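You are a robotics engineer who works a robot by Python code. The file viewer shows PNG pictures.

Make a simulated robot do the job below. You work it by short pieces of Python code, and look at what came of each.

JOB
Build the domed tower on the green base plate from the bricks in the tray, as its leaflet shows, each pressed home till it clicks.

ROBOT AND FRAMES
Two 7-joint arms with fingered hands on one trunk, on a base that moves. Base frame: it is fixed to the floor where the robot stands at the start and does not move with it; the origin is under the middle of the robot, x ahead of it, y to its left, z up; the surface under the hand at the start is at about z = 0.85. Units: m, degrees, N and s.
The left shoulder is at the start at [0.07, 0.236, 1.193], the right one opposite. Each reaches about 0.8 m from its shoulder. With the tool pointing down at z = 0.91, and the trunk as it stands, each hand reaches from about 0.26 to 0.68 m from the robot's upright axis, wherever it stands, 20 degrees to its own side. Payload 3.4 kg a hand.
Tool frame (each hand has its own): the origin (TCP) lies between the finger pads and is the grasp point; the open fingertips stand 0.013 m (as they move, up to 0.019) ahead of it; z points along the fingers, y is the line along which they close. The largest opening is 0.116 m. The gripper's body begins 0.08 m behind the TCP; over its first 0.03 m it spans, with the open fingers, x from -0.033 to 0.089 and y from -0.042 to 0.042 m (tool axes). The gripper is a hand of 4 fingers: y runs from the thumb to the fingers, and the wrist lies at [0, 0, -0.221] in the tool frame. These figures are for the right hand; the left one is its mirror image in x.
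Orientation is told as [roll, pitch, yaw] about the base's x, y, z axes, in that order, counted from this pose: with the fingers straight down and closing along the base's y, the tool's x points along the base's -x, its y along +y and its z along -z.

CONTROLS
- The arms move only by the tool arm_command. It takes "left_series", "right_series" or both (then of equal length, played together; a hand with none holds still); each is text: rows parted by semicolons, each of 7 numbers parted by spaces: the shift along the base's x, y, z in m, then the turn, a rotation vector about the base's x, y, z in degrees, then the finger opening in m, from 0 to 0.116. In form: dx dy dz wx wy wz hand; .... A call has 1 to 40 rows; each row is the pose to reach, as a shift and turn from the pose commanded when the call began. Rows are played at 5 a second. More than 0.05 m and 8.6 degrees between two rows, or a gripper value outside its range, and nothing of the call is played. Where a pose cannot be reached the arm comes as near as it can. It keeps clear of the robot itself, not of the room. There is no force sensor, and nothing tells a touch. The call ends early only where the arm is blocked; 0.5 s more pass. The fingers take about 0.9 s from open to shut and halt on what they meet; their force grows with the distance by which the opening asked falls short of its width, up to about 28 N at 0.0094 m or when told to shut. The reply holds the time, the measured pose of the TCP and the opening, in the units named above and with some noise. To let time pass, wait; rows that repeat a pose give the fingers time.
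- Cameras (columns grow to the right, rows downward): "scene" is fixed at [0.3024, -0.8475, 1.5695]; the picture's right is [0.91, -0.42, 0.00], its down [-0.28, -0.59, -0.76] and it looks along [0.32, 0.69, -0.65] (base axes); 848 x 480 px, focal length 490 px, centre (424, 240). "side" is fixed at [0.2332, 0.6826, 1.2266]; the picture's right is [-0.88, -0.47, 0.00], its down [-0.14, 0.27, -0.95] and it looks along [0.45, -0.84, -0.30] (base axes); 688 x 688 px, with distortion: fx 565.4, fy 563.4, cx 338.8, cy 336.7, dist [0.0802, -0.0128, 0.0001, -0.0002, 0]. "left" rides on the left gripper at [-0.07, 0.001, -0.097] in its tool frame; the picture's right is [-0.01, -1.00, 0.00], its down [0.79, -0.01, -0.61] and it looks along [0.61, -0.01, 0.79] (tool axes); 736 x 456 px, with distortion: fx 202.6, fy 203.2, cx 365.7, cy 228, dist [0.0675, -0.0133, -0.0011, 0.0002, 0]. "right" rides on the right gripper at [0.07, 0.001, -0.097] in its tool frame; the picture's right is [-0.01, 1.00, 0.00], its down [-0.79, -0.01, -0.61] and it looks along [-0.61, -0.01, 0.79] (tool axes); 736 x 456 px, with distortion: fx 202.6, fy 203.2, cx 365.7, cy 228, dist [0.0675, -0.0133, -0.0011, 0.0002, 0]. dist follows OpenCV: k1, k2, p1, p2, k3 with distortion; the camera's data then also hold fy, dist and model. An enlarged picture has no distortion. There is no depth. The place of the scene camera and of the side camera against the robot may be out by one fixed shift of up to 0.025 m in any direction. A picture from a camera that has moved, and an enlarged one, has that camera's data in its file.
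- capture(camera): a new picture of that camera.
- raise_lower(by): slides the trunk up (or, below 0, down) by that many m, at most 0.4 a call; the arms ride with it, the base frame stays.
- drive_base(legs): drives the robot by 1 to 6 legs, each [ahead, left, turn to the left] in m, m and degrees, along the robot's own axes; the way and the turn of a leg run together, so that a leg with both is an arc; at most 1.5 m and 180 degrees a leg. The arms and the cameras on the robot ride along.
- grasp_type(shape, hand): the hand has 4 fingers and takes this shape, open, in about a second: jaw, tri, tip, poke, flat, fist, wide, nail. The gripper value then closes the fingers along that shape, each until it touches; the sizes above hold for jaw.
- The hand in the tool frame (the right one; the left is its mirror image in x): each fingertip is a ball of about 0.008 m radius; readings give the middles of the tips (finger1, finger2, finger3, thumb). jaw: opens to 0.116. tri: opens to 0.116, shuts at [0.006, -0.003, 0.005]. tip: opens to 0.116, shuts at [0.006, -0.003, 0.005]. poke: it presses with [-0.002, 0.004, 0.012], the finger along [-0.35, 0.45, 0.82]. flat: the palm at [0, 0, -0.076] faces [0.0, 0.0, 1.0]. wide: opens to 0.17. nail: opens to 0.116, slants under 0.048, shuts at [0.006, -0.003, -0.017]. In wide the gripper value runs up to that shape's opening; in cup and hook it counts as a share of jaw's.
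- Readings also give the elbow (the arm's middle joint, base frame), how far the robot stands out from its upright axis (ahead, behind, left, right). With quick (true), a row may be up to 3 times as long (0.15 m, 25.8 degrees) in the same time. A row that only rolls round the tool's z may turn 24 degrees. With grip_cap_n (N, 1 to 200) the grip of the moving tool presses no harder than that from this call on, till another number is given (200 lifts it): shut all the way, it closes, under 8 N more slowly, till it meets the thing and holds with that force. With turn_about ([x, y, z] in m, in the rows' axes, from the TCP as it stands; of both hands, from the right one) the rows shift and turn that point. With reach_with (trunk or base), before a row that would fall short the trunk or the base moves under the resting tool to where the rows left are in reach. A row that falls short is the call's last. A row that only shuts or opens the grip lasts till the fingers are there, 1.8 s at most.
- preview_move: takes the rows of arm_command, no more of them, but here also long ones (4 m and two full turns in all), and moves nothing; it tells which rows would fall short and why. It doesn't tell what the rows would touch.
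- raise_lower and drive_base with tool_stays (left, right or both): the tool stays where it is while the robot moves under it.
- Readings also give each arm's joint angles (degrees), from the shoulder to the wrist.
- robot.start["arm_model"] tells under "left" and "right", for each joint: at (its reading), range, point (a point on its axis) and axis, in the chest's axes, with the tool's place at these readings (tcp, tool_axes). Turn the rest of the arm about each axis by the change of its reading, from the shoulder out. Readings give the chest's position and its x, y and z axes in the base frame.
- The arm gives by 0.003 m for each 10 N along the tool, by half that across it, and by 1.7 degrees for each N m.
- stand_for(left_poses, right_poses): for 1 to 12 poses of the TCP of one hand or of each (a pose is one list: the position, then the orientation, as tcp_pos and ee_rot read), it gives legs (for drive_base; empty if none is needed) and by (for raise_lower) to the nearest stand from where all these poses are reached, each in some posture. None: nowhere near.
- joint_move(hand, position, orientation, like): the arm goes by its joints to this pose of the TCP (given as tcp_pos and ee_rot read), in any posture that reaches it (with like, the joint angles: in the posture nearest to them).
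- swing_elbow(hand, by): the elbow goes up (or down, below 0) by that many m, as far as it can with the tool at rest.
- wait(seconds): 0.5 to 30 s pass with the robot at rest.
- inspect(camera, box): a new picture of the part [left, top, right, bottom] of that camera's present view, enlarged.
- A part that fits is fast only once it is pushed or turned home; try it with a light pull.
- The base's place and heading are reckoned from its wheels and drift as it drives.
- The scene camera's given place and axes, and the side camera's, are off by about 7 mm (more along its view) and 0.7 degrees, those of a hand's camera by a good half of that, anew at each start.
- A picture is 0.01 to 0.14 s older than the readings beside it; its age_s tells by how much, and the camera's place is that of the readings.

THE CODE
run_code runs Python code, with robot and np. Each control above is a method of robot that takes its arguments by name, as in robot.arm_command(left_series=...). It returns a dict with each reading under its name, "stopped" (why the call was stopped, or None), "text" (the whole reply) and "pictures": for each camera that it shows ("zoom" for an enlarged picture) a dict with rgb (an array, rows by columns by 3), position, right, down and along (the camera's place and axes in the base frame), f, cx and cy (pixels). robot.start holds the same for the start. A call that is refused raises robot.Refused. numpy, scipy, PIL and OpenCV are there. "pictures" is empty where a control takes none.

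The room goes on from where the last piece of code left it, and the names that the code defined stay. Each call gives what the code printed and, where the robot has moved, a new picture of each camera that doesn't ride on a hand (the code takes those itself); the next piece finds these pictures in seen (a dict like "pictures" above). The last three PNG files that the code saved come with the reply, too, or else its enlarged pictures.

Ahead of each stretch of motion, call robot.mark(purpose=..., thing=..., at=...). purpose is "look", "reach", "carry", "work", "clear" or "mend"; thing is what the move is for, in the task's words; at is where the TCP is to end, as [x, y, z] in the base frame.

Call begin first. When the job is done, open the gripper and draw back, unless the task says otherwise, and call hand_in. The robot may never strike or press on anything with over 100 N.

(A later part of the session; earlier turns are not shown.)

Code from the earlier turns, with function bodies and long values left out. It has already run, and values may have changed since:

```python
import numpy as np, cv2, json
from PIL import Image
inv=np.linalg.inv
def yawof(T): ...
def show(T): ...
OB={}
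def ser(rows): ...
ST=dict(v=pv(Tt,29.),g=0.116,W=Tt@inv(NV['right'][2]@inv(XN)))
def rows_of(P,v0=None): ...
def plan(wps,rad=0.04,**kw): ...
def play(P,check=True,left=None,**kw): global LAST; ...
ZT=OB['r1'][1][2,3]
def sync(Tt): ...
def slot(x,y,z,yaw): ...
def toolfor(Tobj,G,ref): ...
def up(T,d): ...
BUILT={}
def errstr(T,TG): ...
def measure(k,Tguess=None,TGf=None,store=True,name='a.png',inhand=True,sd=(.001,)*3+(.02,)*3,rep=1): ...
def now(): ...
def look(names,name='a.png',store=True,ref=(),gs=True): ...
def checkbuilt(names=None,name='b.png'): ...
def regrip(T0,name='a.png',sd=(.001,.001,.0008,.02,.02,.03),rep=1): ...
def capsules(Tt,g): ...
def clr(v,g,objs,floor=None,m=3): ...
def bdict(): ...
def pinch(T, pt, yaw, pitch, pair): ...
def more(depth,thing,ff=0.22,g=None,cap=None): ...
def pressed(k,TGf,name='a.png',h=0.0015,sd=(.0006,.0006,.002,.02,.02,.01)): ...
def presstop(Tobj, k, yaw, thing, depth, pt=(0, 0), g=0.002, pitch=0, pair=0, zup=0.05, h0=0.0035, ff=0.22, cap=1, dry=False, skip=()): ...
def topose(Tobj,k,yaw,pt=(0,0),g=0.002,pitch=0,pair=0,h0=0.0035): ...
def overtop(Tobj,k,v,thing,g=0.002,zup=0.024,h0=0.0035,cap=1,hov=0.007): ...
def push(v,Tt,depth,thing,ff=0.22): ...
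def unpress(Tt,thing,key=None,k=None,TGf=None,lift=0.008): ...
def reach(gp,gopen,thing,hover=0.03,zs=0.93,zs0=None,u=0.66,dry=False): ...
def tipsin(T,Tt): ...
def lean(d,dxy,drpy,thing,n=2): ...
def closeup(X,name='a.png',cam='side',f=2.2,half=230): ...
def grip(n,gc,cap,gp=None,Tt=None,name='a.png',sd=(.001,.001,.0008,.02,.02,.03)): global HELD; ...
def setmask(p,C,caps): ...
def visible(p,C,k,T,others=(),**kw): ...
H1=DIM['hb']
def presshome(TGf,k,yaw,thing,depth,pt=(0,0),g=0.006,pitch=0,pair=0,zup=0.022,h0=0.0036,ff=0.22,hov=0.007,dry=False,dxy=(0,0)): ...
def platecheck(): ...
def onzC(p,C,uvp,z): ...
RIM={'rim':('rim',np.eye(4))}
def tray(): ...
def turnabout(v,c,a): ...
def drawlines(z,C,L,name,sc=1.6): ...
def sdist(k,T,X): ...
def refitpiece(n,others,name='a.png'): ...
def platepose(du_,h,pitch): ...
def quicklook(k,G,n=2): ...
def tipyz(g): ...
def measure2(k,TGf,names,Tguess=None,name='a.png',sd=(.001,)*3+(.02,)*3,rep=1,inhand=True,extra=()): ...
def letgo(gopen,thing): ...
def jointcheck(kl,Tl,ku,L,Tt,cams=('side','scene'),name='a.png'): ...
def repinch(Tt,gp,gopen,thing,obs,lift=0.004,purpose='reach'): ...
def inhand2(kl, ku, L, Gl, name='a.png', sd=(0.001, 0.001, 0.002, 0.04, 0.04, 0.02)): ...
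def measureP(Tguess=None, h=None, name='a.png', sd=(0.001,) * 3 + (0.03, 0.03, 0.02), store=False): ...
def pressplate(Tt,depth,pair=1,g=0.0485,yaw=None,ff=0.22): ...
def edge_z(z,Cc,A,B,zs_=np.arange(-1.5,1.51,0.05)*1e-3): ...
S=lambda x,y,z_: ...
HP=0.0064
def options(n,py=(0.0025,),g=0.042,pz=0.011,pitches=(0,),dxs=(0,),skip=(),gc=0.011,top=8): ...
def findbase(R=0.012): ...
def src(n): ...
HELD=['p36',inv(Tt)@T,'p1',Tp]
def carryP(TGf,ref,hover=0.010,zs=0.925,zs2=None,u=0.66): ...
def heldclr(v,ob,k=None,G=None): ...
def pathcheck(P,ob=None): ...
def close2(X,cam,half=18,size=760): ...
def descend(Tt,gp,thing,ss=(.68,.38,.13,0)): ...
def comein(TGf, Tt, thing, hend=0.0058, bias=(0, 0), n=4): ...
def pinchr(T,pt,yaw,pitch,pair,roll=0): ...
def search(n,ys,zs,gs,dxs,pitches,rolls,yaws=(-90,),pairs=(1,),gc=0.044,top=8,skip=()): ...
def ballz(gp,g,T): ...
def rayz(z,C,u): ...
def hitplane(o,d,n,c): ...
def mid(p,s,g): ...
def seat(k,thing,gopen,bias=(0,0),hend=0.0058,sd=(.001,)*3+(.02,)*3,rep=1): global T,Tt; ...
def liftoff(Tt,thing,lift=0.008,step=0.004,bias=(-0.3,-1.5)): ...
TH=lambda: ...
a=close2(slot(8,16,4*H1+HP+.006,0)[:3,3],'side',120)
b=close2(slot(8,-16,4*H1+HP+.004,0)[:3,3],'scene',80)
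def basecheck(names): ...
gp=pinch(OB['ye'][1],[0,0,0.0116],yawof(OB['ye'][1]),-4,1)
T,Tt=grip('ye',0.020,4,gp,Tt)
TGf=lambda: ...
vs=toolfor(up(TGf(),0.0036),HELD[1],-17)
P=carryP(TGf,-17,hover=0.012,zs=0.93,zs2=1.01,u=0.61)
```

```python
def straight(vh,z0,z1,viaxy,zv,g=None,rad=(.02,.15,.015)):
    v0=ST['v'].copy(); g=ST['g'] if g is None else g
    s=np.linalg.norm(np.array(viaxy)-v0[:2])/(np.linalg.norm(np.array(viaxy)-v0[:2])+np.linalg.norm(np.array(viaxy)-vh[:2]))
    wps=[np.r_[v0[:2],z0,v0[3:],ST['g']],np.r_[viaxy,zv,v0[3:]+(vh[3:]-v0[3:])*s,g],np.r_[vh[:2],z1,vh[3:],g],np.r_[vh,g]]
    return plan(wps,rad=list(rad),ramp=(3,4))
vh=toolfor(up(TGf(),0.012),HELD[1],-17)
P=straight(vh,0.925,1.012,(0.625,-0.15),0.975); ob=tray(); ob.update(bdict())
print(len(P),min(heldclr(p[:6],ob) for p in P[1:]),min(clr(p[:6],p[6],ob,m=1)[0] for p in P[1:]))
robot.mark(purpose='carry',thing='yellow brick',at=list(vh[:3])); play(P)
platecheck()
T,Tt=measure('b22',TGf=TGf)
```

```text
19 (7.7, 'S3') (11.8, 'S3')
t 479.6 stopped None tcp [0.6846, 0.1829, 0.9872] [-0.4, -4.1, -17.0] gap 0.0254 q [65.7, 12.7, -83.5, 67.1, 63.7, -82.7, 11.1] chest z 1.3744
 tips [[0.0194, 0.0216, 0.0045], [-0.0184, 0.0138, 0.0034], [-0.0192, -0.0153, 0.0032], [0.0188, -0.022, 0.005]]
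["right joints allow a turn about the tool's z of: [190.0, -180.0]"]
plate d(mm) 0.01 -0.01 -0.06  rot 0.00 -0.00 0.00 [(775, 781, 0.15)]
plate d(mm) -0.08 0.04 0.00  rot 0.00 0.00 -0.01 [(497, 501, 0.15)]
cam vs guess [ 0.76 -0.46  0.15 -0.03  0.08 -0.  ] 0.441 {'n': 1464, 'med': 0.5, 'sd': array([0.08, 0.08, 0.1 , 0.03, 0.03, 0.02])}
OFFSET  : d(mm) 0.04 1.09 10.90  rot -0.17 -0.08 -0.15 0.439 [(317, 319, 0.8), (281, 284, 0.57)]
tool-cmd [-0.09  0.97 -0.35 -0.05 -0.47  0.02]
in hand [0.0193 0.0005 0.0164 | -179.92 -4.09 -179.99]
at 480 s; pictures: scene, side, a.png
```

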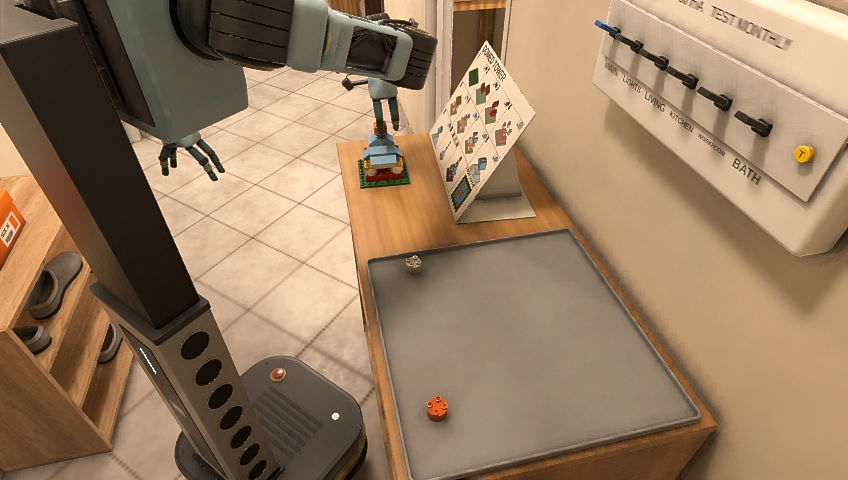

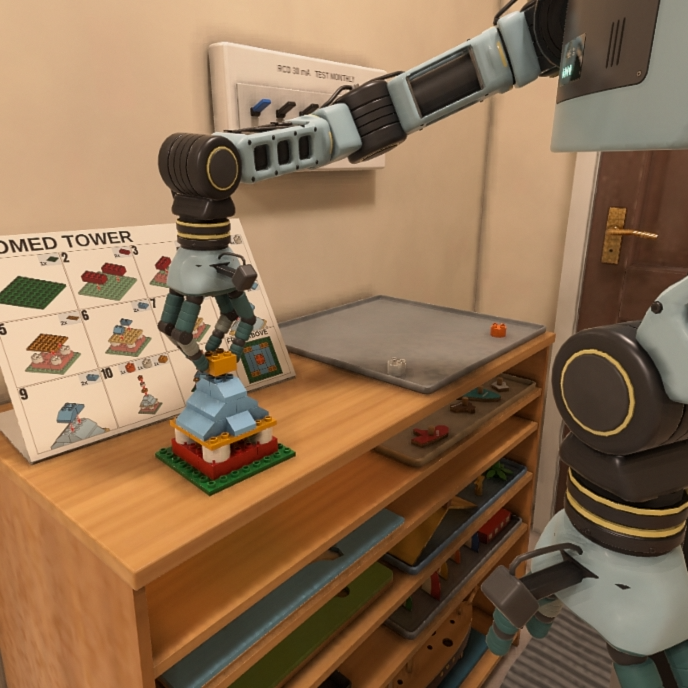

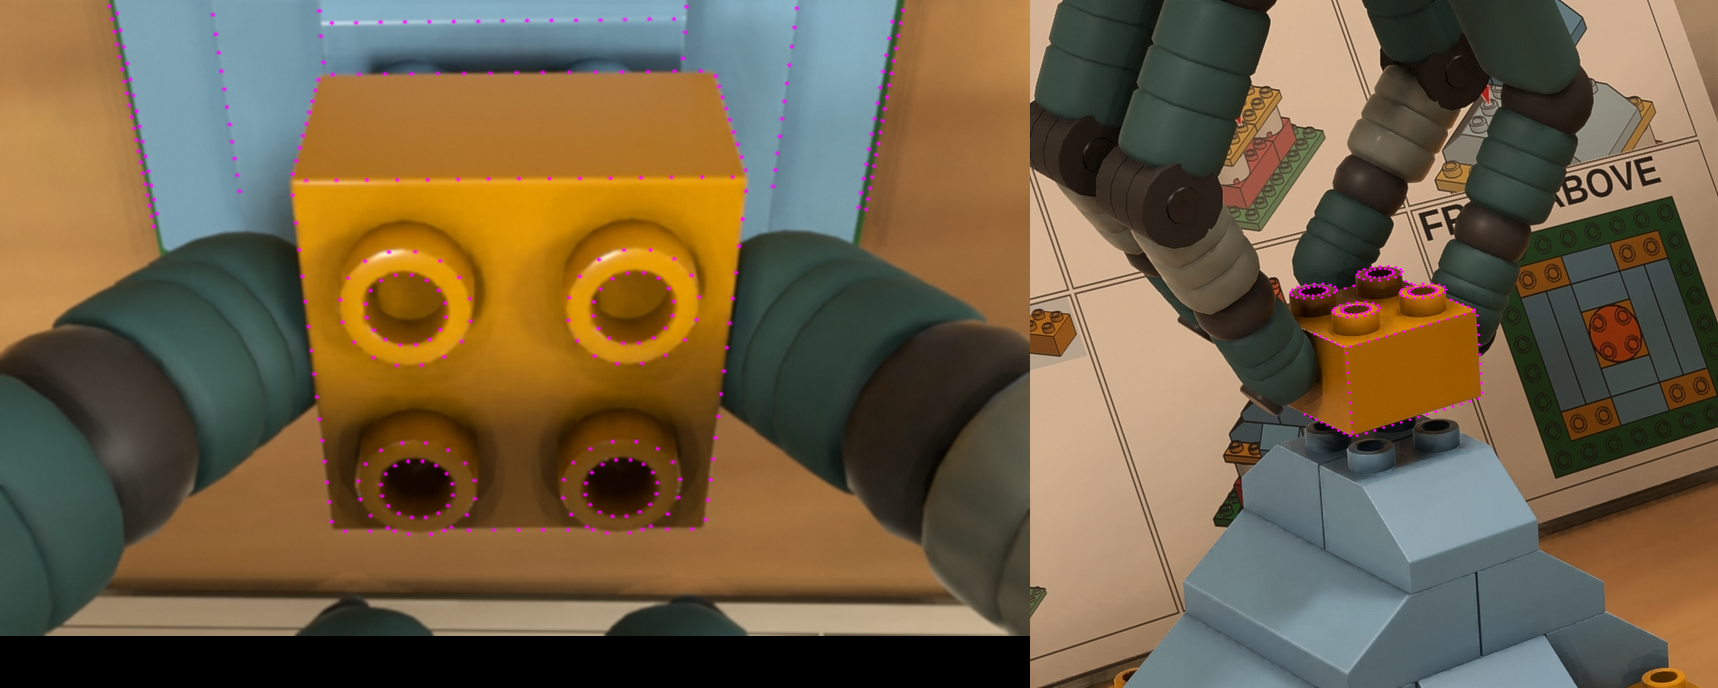

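```python
seat('b22','yellow brick',0.042,hend=0.006)
```

```text
t 480.9 stopped None tcp [0.6832, 0.1815, 0.9839] [-0.4, -4.2, -17.1] gap 0.0254 q [65.2, 13.0, -83.7, 67.1, 63.3, -82.2, 11.0] chest z 1.3744
 tips [[0.0194, 0.0216, 0.0045], [-0.0184, 0.0138, 0.0034], [-0.0192, -0.0153, 0.0032], [0.0188, -0.022, 0.005]]
["right joints allow a turn about the tool's z of: [190.0, -180.0]"]
plate d(mm) -0.08 0.04 0.00  rot 0.00 0.00 -0.01 [(497, 501, 0.15)]
cam vs guess [-0.52 -1.08 -0.28 -0.16 -0.02  0.1 ] 0.446 {'n': 1381, 'med': 0.45, 'sd': array([0.09, 0.08, 0.09, 0.03, 0.03, 0.03])}
OFFSET  : d(mm) 0.74 -1.20 6.15  rot -0.38 -0.14 -0.26 0.453 [(312, 320, 0.7), (280, 283, 0.53)]
tool-cmd [ 0.4  -1.29  0.06 -0.22 -0.09 -0.2 ]
in hand [0.0193 0.0005 0.0163 | 179.91 -4.04 -179.95]
t 481.9 stopped None tcp [0.6834, 0.1815, 0.9809] [0.1, -3.7, -17.1] gap 0.0254 q [64.8, 12.9, -83.4, 66.6, 63.4, -81.5, 10.6] chest z 1.3745
 tips [[0.0194, 0.0216, 0.0045], [-0.0184, 0.0138, 0.0034], [-0.0192, -0.0153, 0.0032], [0.0188, -0.022, 0.005]]
["right joints allow a turn about the tool's z of: [190.0, -180.0]"]
plate d(mm) 0.13 0.47 -0.02  rot -0.00 0.00 0.00 [(770, 779, 0.13)]
plate d(mm) -0.03 0.01 0.00  rot 0.00 0.00 -0.01 [(496, 501, 0.14)]
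cam vs guess [-0.02 -0.12 -0.07 -0.01 -0.    0.01] 0.446 {'n': 1361, 'med': 0.41, 'sd': array([0.08, 0.08, 0.09, 0.03, 0.03, 0.03])}
OFFSET  : d(mm) 0.03 -0.05 3.73  rot -0.11 0.33 -0.10 0.456 [(305, 319, 0.73), (281, 283, 0.53)]
tool-cmd [ 0.22  0.22  0.47  0.04  0.31 -0.23]
in hand [0.0194 0.0004 0.0161 | 179.76 -4.06 179.91]
t 483.2 stopped None tcp [0.6836, 0.1818, 0.9804] [0.1, -3.7, -17.1] gap 0.0416 q [64.8, 12.8, -83.5, 66.5, 63.3, -81.4, 10.6] chest z 1.3744
 tips [[0.0186, 0.0292, 0.0049], [-0.0194, 0.0275, 0.0058], [-0.0185, -0.0292, 0.0047], [0.0195, -0.0288, 0.0038]]
["right joints allow a turn about the tool's z of: [190.0, -180.0]"]
plate d(mm) 0.01 -0.00 -0.02  rot 0.00 0.00 -0.00 [(775, 781, 0.14)]
plate d(mm) -0.03 0.01 0.00  rot 0.00 0.00 -0.00 [(496, 501, 0.14)]
cam vs guess [-0.05 -0.18  0.05 -0.01  0.02 -0.  ] 0.447 {'n': 1374, 'med': 0.39, 'sd': array([0.08, 0.08, 0.08, 0.03, 0.03, 0.03])}
OFFSET  : d(mm) 0.00 0.06 3.58  rot -0.19 0.20 0.11 0.454 [(300, 320, 0.75), (314, 315, 0.46)]
tool-cmd [ 0.37  0.55 -0.16  0.09  0.31 -0.23]
tips in piece [[0.2, 29.0, 10.9], [38.2, 27.1, 12.6], [36.9, -29.6, 13.3], [-1.0, -29.0, 11.6]]
at 483 s; pictures: scene, side, b.png, a.png
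```

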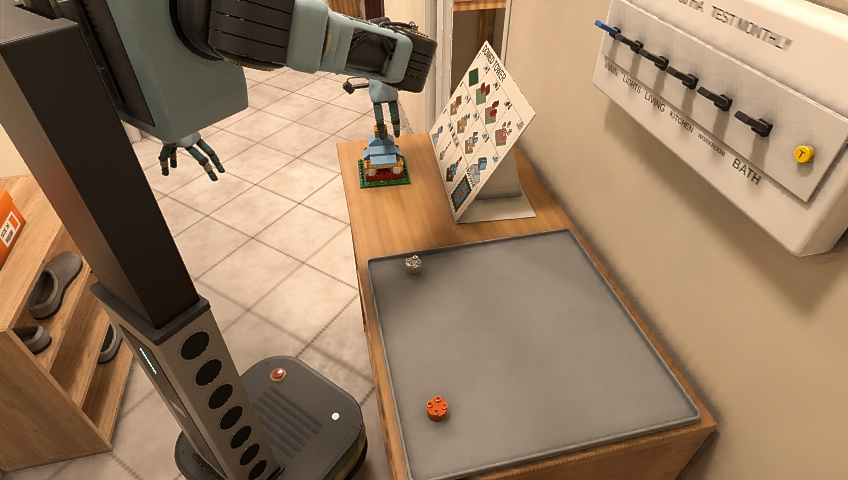

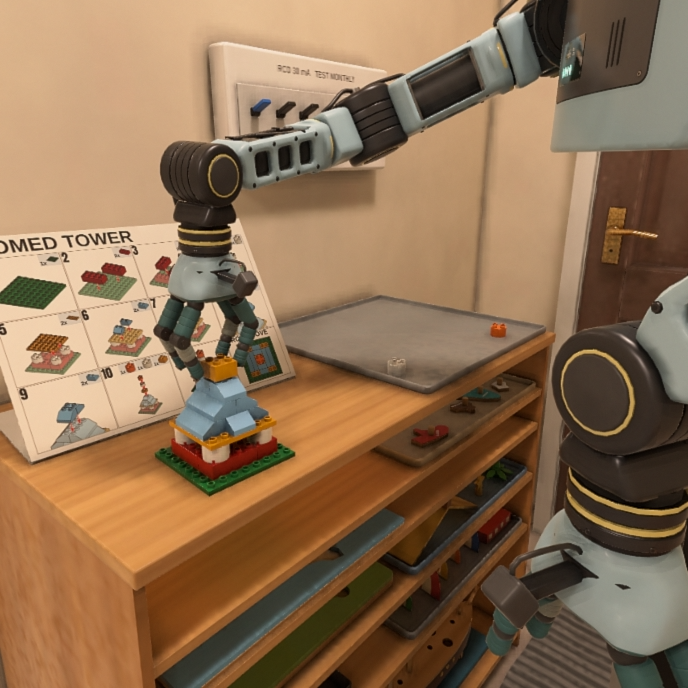

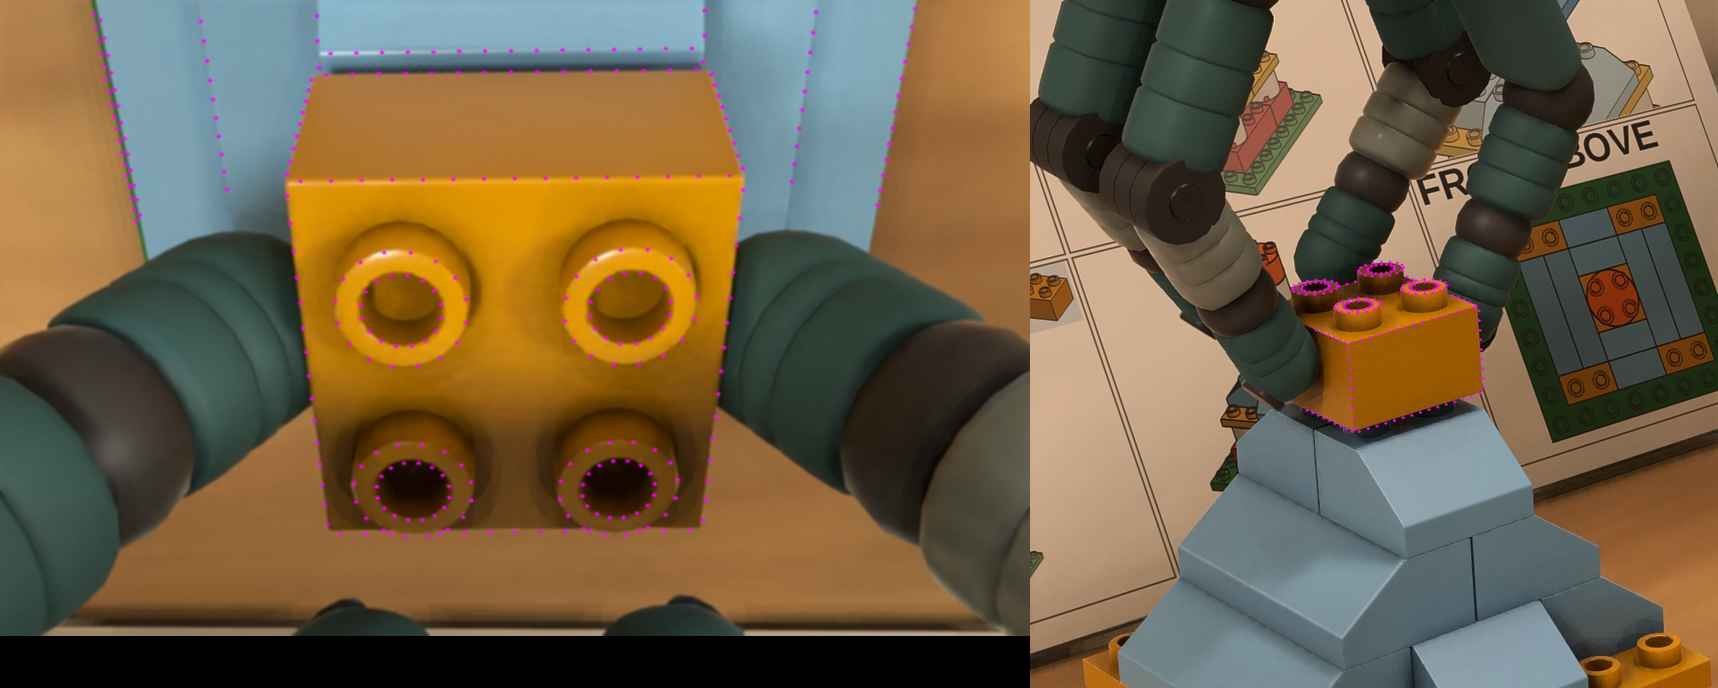

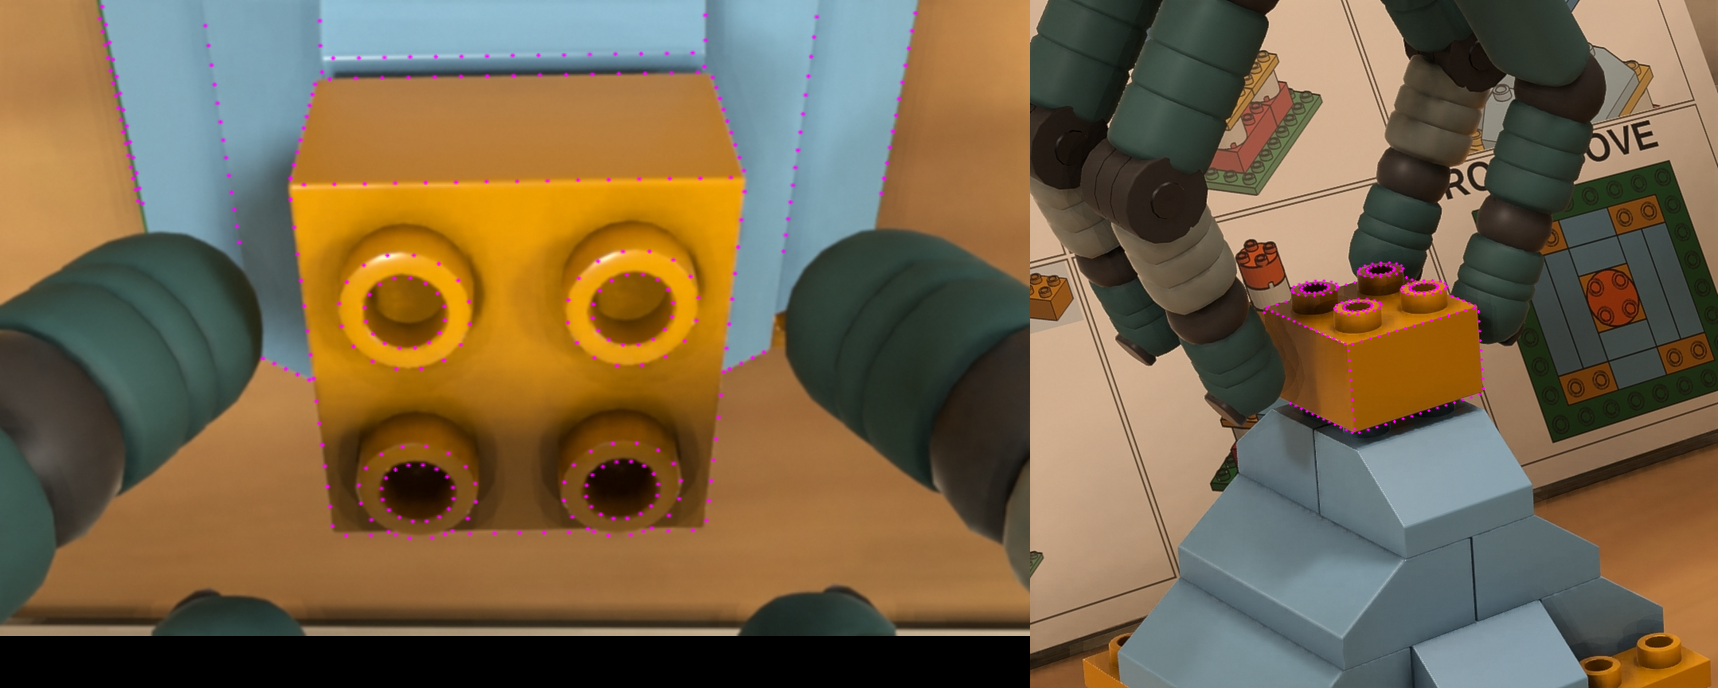

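```python
presshome(TGf,'b22',yawof(TGf()),'yellow brick',0.0205,pt=(0,0),g=0.005,pitch=-1,pair=1,zup=0.025,h0=0.0035,dxy=(-0.3,-0.8),cap=10)
platecheck()
T,Tt=pressed('b22',TGf,h=0.0003,name='b.png',sd=(.0003,.0003,.001,.01,.01,.004))
def joint(z,name='a.png'):
    a=close2(slot(-10,10,z+.004,0)[:3,3],'side',120); b=close2(slot(0,-16,z+.002,0)[:3,3],'scene',80)
    Image.fromarray(np.concatenate([a,b],1)).save(name)
joint(5*H1+HP)
```

```text
way (6.4, 'it') others when home [(16.5, 'S3'), (16.5, 'S4')]
t 486.4 stopped None tcp [0.6857, 0.1824, 0.9926] [0.1, -0.7, -16.4] gap 0.0091 q [65.2, 12.4, -80.8, 63.6, 66.1, -82.4, 6.1] chest z 1.3755
 tips [[0.0189, 0.0039, 0.0016], [-0.0195, 0.0058, 0.0023], [-0.0191, -0.0065, 0.0026], [0.0189, -0.0075, 0.0003]]
["right joints allow a turn about the tool's z of: [170.0, -180.0]"]
plate d(mm) 0.03 0.01 -0.06  rot -0.00 -0.00 0.01 [(774, 781, 0.14)]
plate d(mm) -0.08 0.04 0.00  rot 0.00 0.00 -0.01 [(495, 501, 0.15)]
cam vs guess [ 0.48 -1.32 -0.83 -0.23  0.03  0.03] 0.459 {'n': 1466, 'med': 0.54, 'sd': array([0.08, 0.08, 0.09, 0.03, 0.03, 0.03])}
OFFSET  : d(mm) 0.03 0.11 -0.02  rot 0.04 -0.63 0.40 0.49 [(139, 151, 0.4), (218, 222, 0.71)]
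tool-cmd [-3.16 -0.35 12.99  0.27  0.17  0.52]
in hand [0.0196 -0.0007 0.0330 | 179.76 -0.20 -179.88]
[[0.5, 4.5, 31.4], [38.9, 6.5, 30.8], [38.6, -5.8, 30.5], [0.6, -6.9, 32.6]]
at 486 s; pictures: scene, side, b.png, a.png
```

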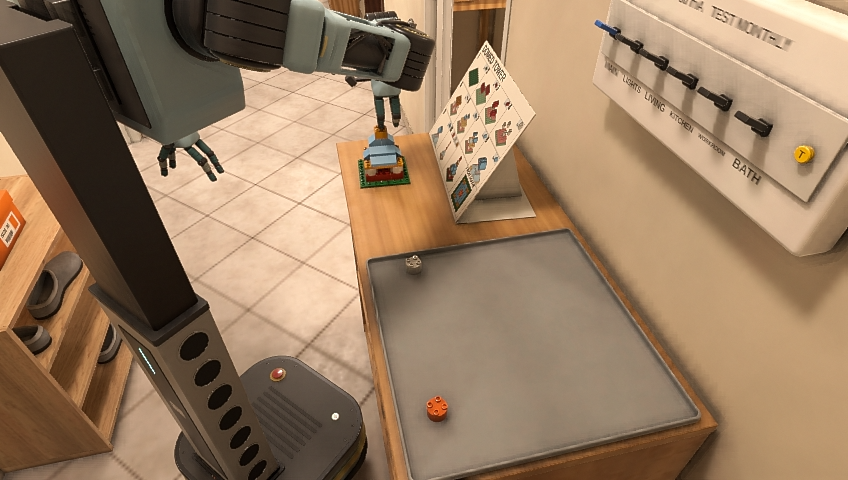

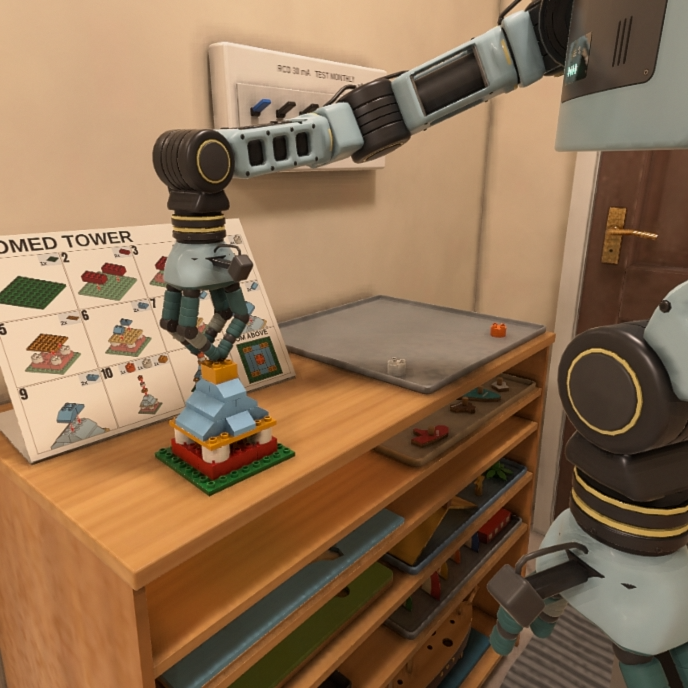

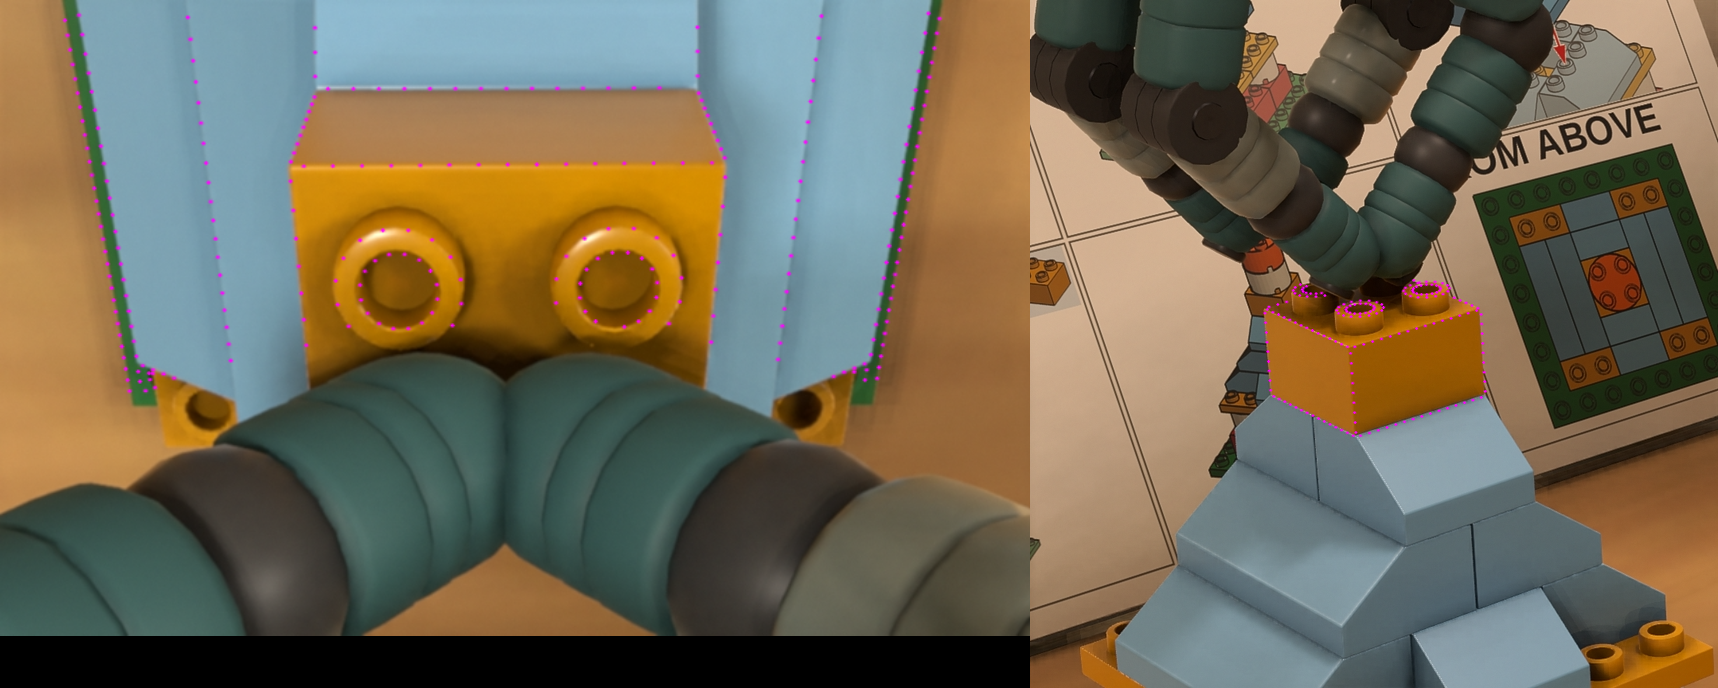

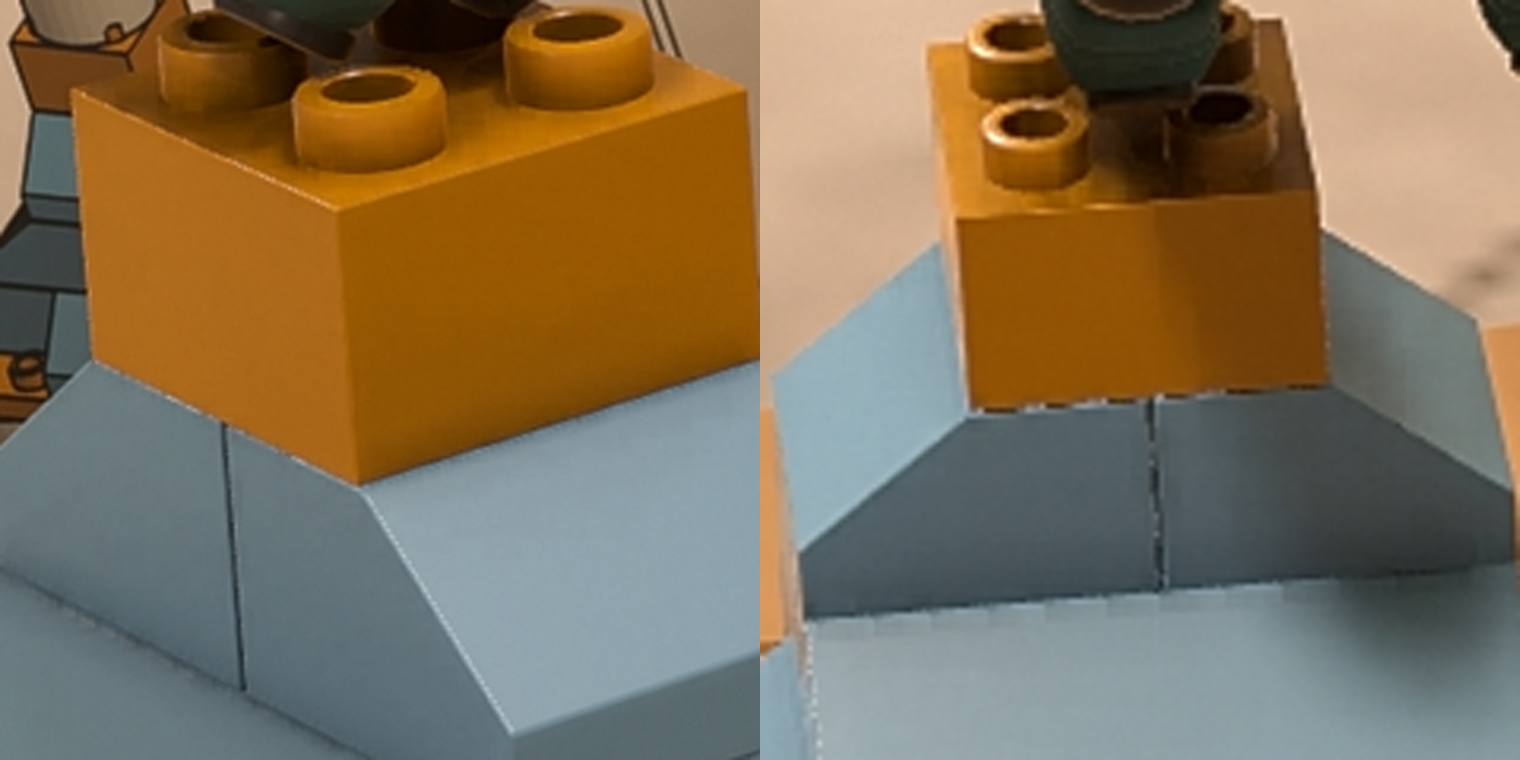

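```python
BUILT['Y']=('b22',inv(OB['base'][1])@TGf())
liftoff(Tt,'yellow brick',lift=0.010,bias=(1.5,-0.5))
basecheck(['Y','S3']); sync(now())
for yw in range(-60,50,10):
    gp=pinch(OB['w1'][1],[0,0,0.0105],yw,0,0); print(yw,[min(clr(gp+[0,0,h,0,0,0],gg,tray(),m=1)[0] for h in (0,.008,.016)) for gg in (0.028,0.024)],clr(gp,0.028,{'rim':RIM['rim']}))
```

```text
t 488.2 stopped None tcp [0.6862, 0.1813, 1.0028] [0.0, -1.1, -16.5] gap 0.0037 q [65.8, 14.1, -80.4, 67.8, 65.8, -84.3, 8.4] chest z 1.3744
 tips [[0.0188, 0.0099, 0.0049], [-0.0189, 0.0098, 0.0051], [-0.0187, -0.01, 0.0054], [0.019, -0.0108, 0.0052]]
["right joints allow a turn about the tool's z of: [170.0, -180.0]"]
found d(mm) -0.09 0.22 0.00  rot 0.00 0.00 -0.03 0.3 [0.2, 0.22, 0.22, 0.23, 0.23, 0.3]
plate d(mm) 0.09 -0.20 -0.03  rot -0.00 -0.00 0.02 [(774, 781, 0.14)]
S3 height error mm 0.27 0.62 [(194, 194, 0.51)]
Y height error mm -0.05 0.42 [(272, 276, 0.57)]
net d(mm) -0.00 0.02 0.00  rot 0.00 0.00 -0.01 [0.6603 0.1893 0.8506 | 0.00 0.00 -16.79]
-60 [(0.3, 'rim'), (1.5, 'rim')] [(0.3, 'rim')]
-50 [(0.0, 'rim'), (1.3, 'rim')] [(0.0, 'rim')]
-40 [(0.5, 'rim'), (1.8, 'rim')] [(0.5, 'rim')]
-30 [(1.6, 'rim'), (3.0, 'rim')] [(1.6, 'rim')]
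-20 [(3.4, 'rim'), (3.6, 'w1')] [(3.4, 'rim')]
-10 [(4.5, 'rim'), (3.6, 'w1')] [(4.5, 'rim')]
0 [(2.3, 'rim'), (3.6, 'w1')] [(2.3, 'rim')]
10 [(1.0, 'rim'), (2.2, 'rim')] [(1.0, 'rim')]
20 [(0.1, 'rim'), (1.5, 'rim')] [(0.1, 'rim')]
30 [(0.1, 'rim'), (1.3, 'rim')] [(0.1, 'rim')]
40 [(0.9, 'rim'), (1.9, 'rim')] [(0.9, 'rim')]
at 488 s; pictures: scene, side, 2367_zoom.png, 2368_zoom.png, 2369_zoom.png
```

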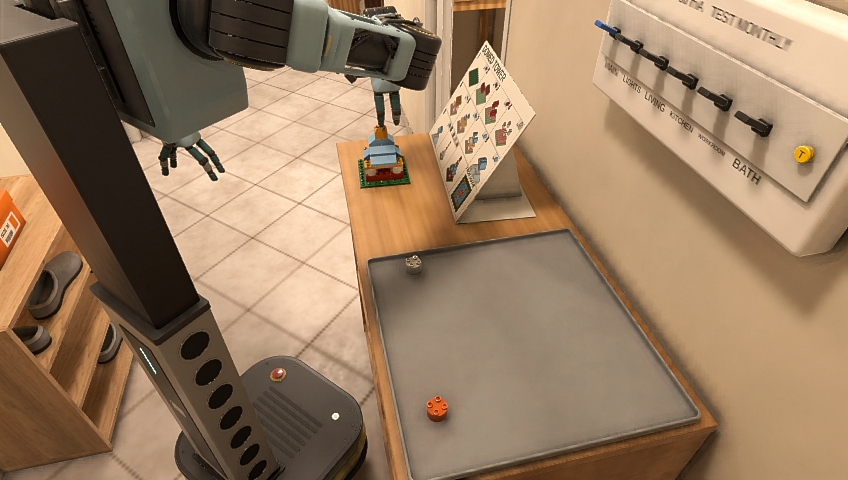

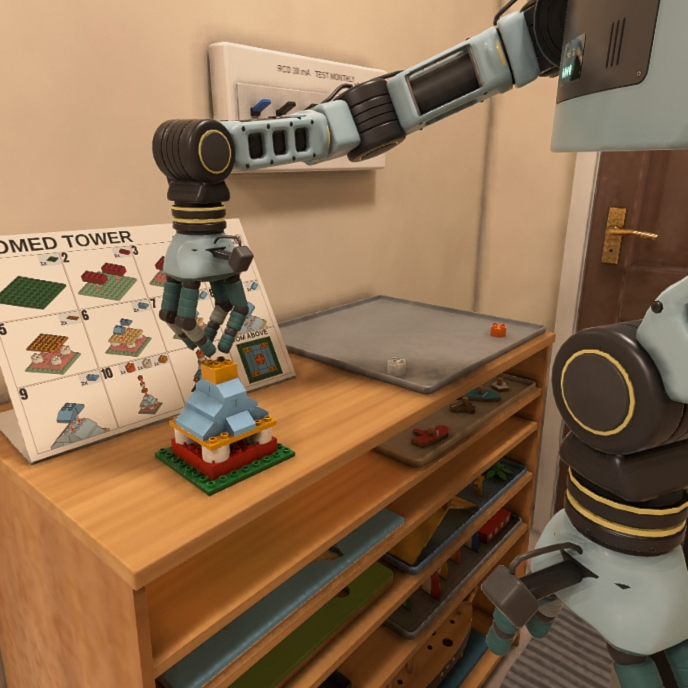

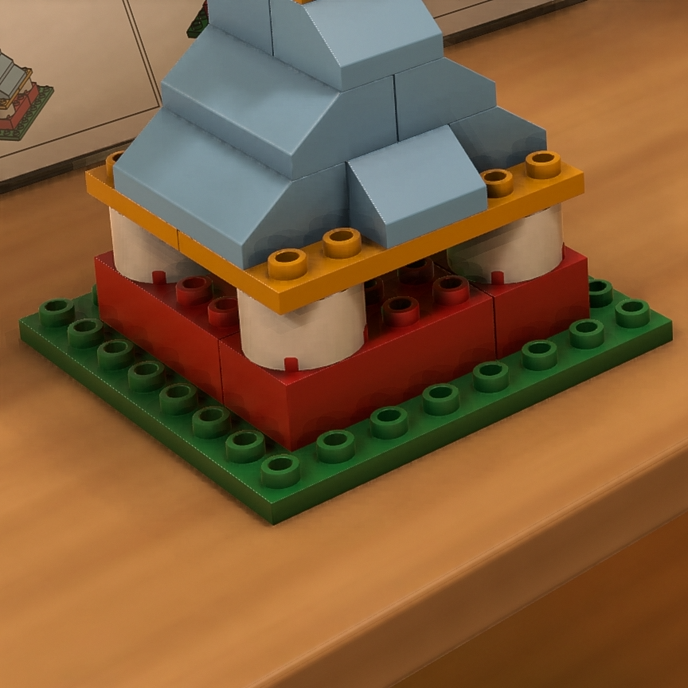

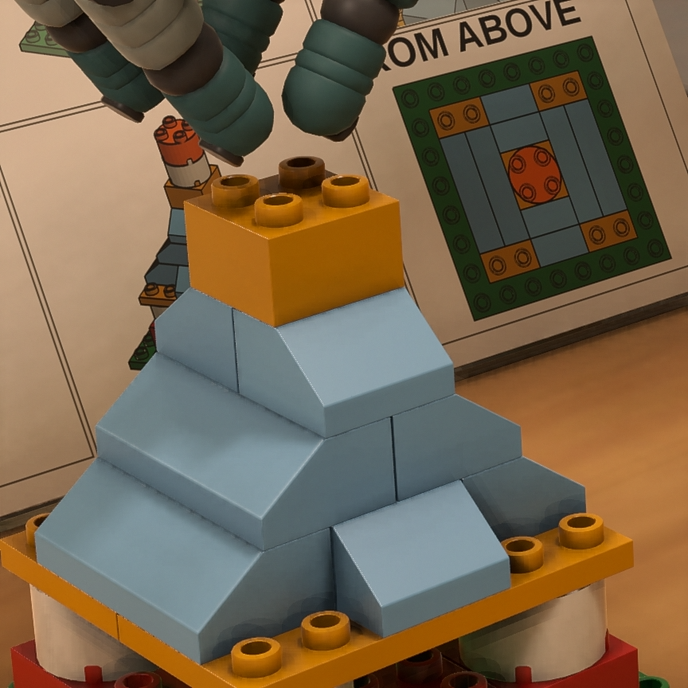

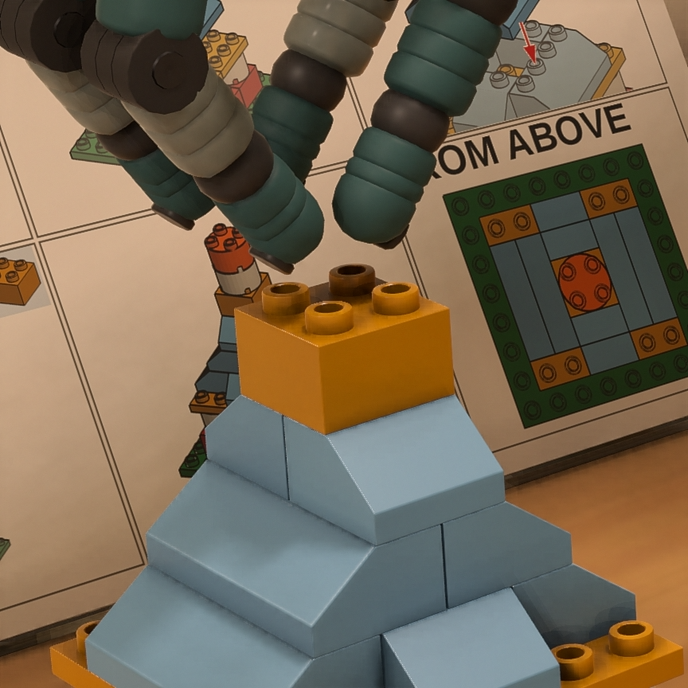

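```python
gp=pinch(OB['w1'][1],[0,0,0.0106],-11,0,0); g=0.0275
vh=gp+[0,0,.025,0,0,0]
P=straight(vh,1.012,0.925,(0.615,-0.03),0.985,g=g,rad=(.009,.15,.02)); ob=tray(); ob.update(bdict())
print(len(P),min(clr(p[:6],p[6],ob,m=1)[0] for p in P))
robot.mark(purpose='reach',thing='white round brick',at=list(gp[:3])); play(P)
Z,C,Cn,Tt=look(['w1'],store=False); tipsin(OB['w1'][1],Tt)
```

```text
13 (9.8, 'w1')
t 492.0 stopped None tcp [0.5835, -0.1792, 0.8947] [-0.1, 0.2, -11.4] gap 0.0261 q [41.0, 79.9, -93.8, 121.6, 49.3, -53.3, 6.4] chest z 1.3734
 tips [[0.0196, 0.0223, 0.0053], [-0.0192, 0.0214, 0.0048], [-0.0184, -0.0224, 0.0051], [0.0194, -0.0211, 0.0051]]
["right joints allow a turn about the tool's z of: [170.0, -180.0]"]
cam vs guess [-0.74  0.49 -2.29  0.24 -0.06  0.02] 0.375 {'n': 184, 'med': 0.47, 'sd': array([0.41, 0.42, 0.27, 0.18, 0.18, 0.15])}
tool-cmd [ 0.5   0.64 -0.   -0.17  0.39 -0.43]
tips in piece [[-14.2, 26.5, 35.2], [23.6, 17.7, 35.4], [13.9, -25.0, 35.2], [-22.8, -16.1, 35.5]]
at 492 s; pictures: scene, side, a.png
```

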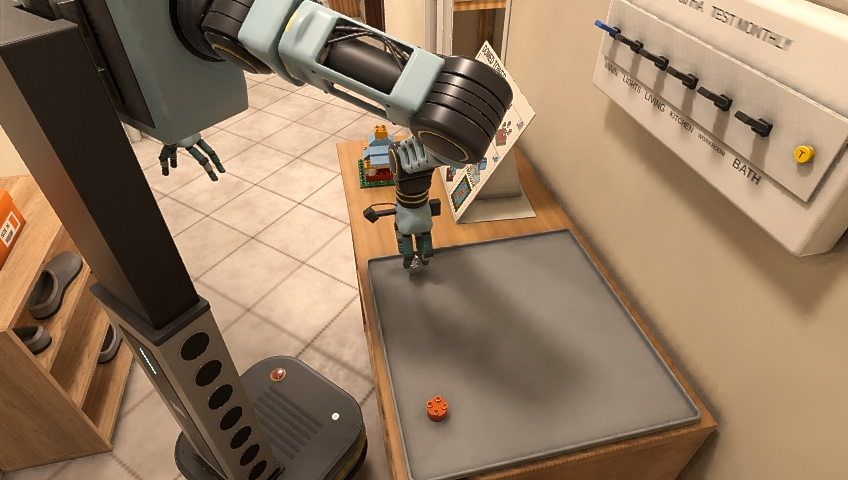

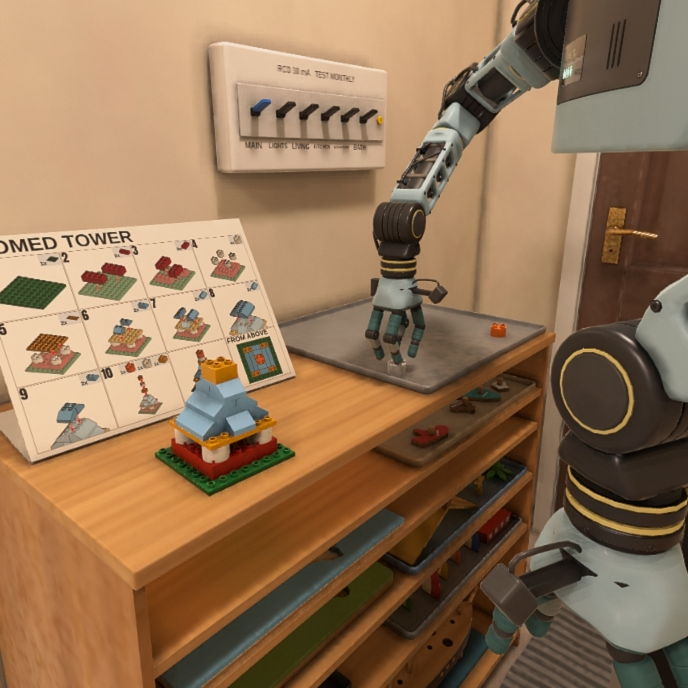

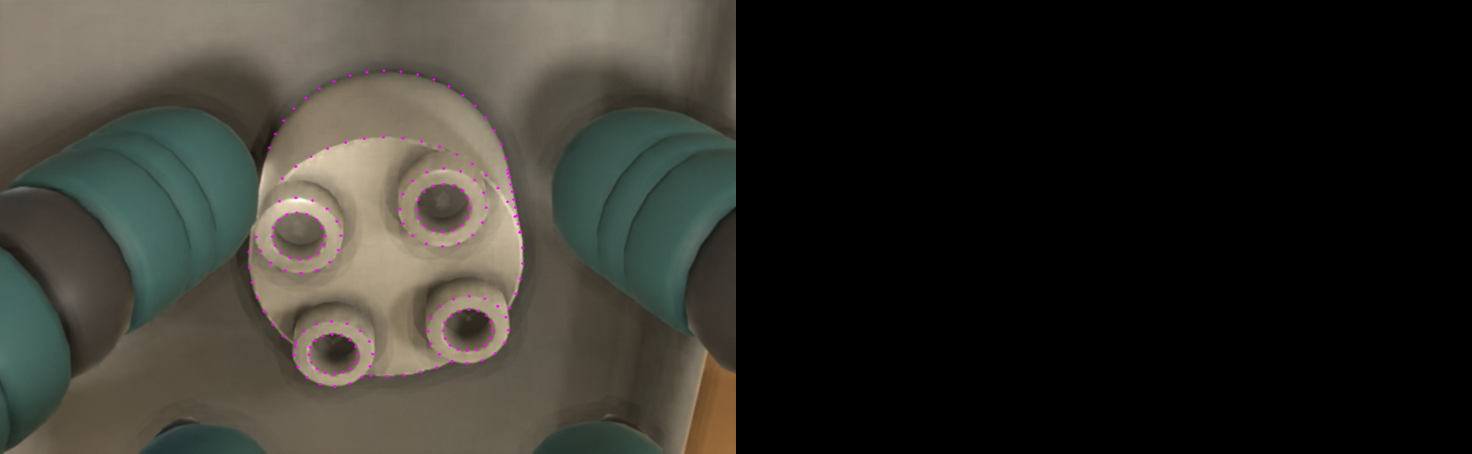

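```python
descend(Tt,gp+[0,0,.0008,0,0,0],'white round brick')
Z,C,Cn,Tt=look(['w1'],name=None,store=False); tipsin(OB['w1'][1],Tt)
sync(Tt); P=[np.r_[gp,ST['g']]]*2 if np.linalg.norm((gp-ST['v'])[:3])>0.0007 else []
play(P+[np.r_[P[-1][:6] if P else ST['v'],0.006]],check=False,grip_cap_n=4)
k,T0=OB.pop('w1'); HELD=[k,None,'w1',T0]
T,Tt=regrip(T0,sd=(.001,.001,.001,.02,.02,.08),rep=2)
```

```text
t 493.1 stopped None tcp [0.5839, -0.1792, 0.8731] [0.2, -0.4, -11.1] gap 0.0261 q [38.9, 76.7, -94.8, 117.6, 46.1, -50.6, 7.7] chest z 1.3734
 tips [[0.0196, 0.0223, 0.0053], [-0.0192, 0.0214, 0.0048], [-0.0184, -0.0224, 0.0051], [0.0194, -0.0211, 0.0051]]
["right joints allow a turn about the tool's z of: [170.0, -180.0]"]
cam vs guess [-1.35 -0.75 -0.68 -0.24 -0.05  0.01] 0.312 {'n': 196, 'med': 0.41, 'sd': array([0.35, 0.32, 0.21, 0.16, 0.17, 0.14])}
tool-cmd [-0.43  0.41  0.81  0.16 -0.5   0.1 ]
tips in piece [[-15.3, 26.1, 11.6], [22.6, 17.7, 12.4], [13.3, -25.1, 12.0], [-23.5, -16.5, 11.7]]
t 494.9 stopped None tcp [0.5839, -0.1782, 0.8709] [0.2, 0.2, -10.9] gap 0.0112 q [39.0, 76.7, -94.7, 116.9, 47.3, -50.1, 6.5] chest z 1.3734
 tips [[0.0192, 0.0125, 0.0034], [-0.0188, 0.0095, 0.0027], [-0.0198, -0.0123, 0.0041], [0.0194, -0.0112, 0.0045]]
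["right joints allow a turn about the tool's z of: [170.0, -180.0]"]
moved d(mm) 0.11 0.19 -0.19  rot 0.54 0.92 5.84 0.343 [(176, 192, 0.31)]
in hand [0.0004 0.0003 0.0139 | -179.43 -0.60 162.88] tool-cmd [ 0.47 -0.3  -1.66  0.22  0.15  0.06]
[[-14.5, 17.3, 10.2], [20.9, 3.2, 11.4], [15.4, -17.9, 10.2], [-21.7, -5.3, 9.3]]
at 495 s; pictures: scene, side, a.png
```

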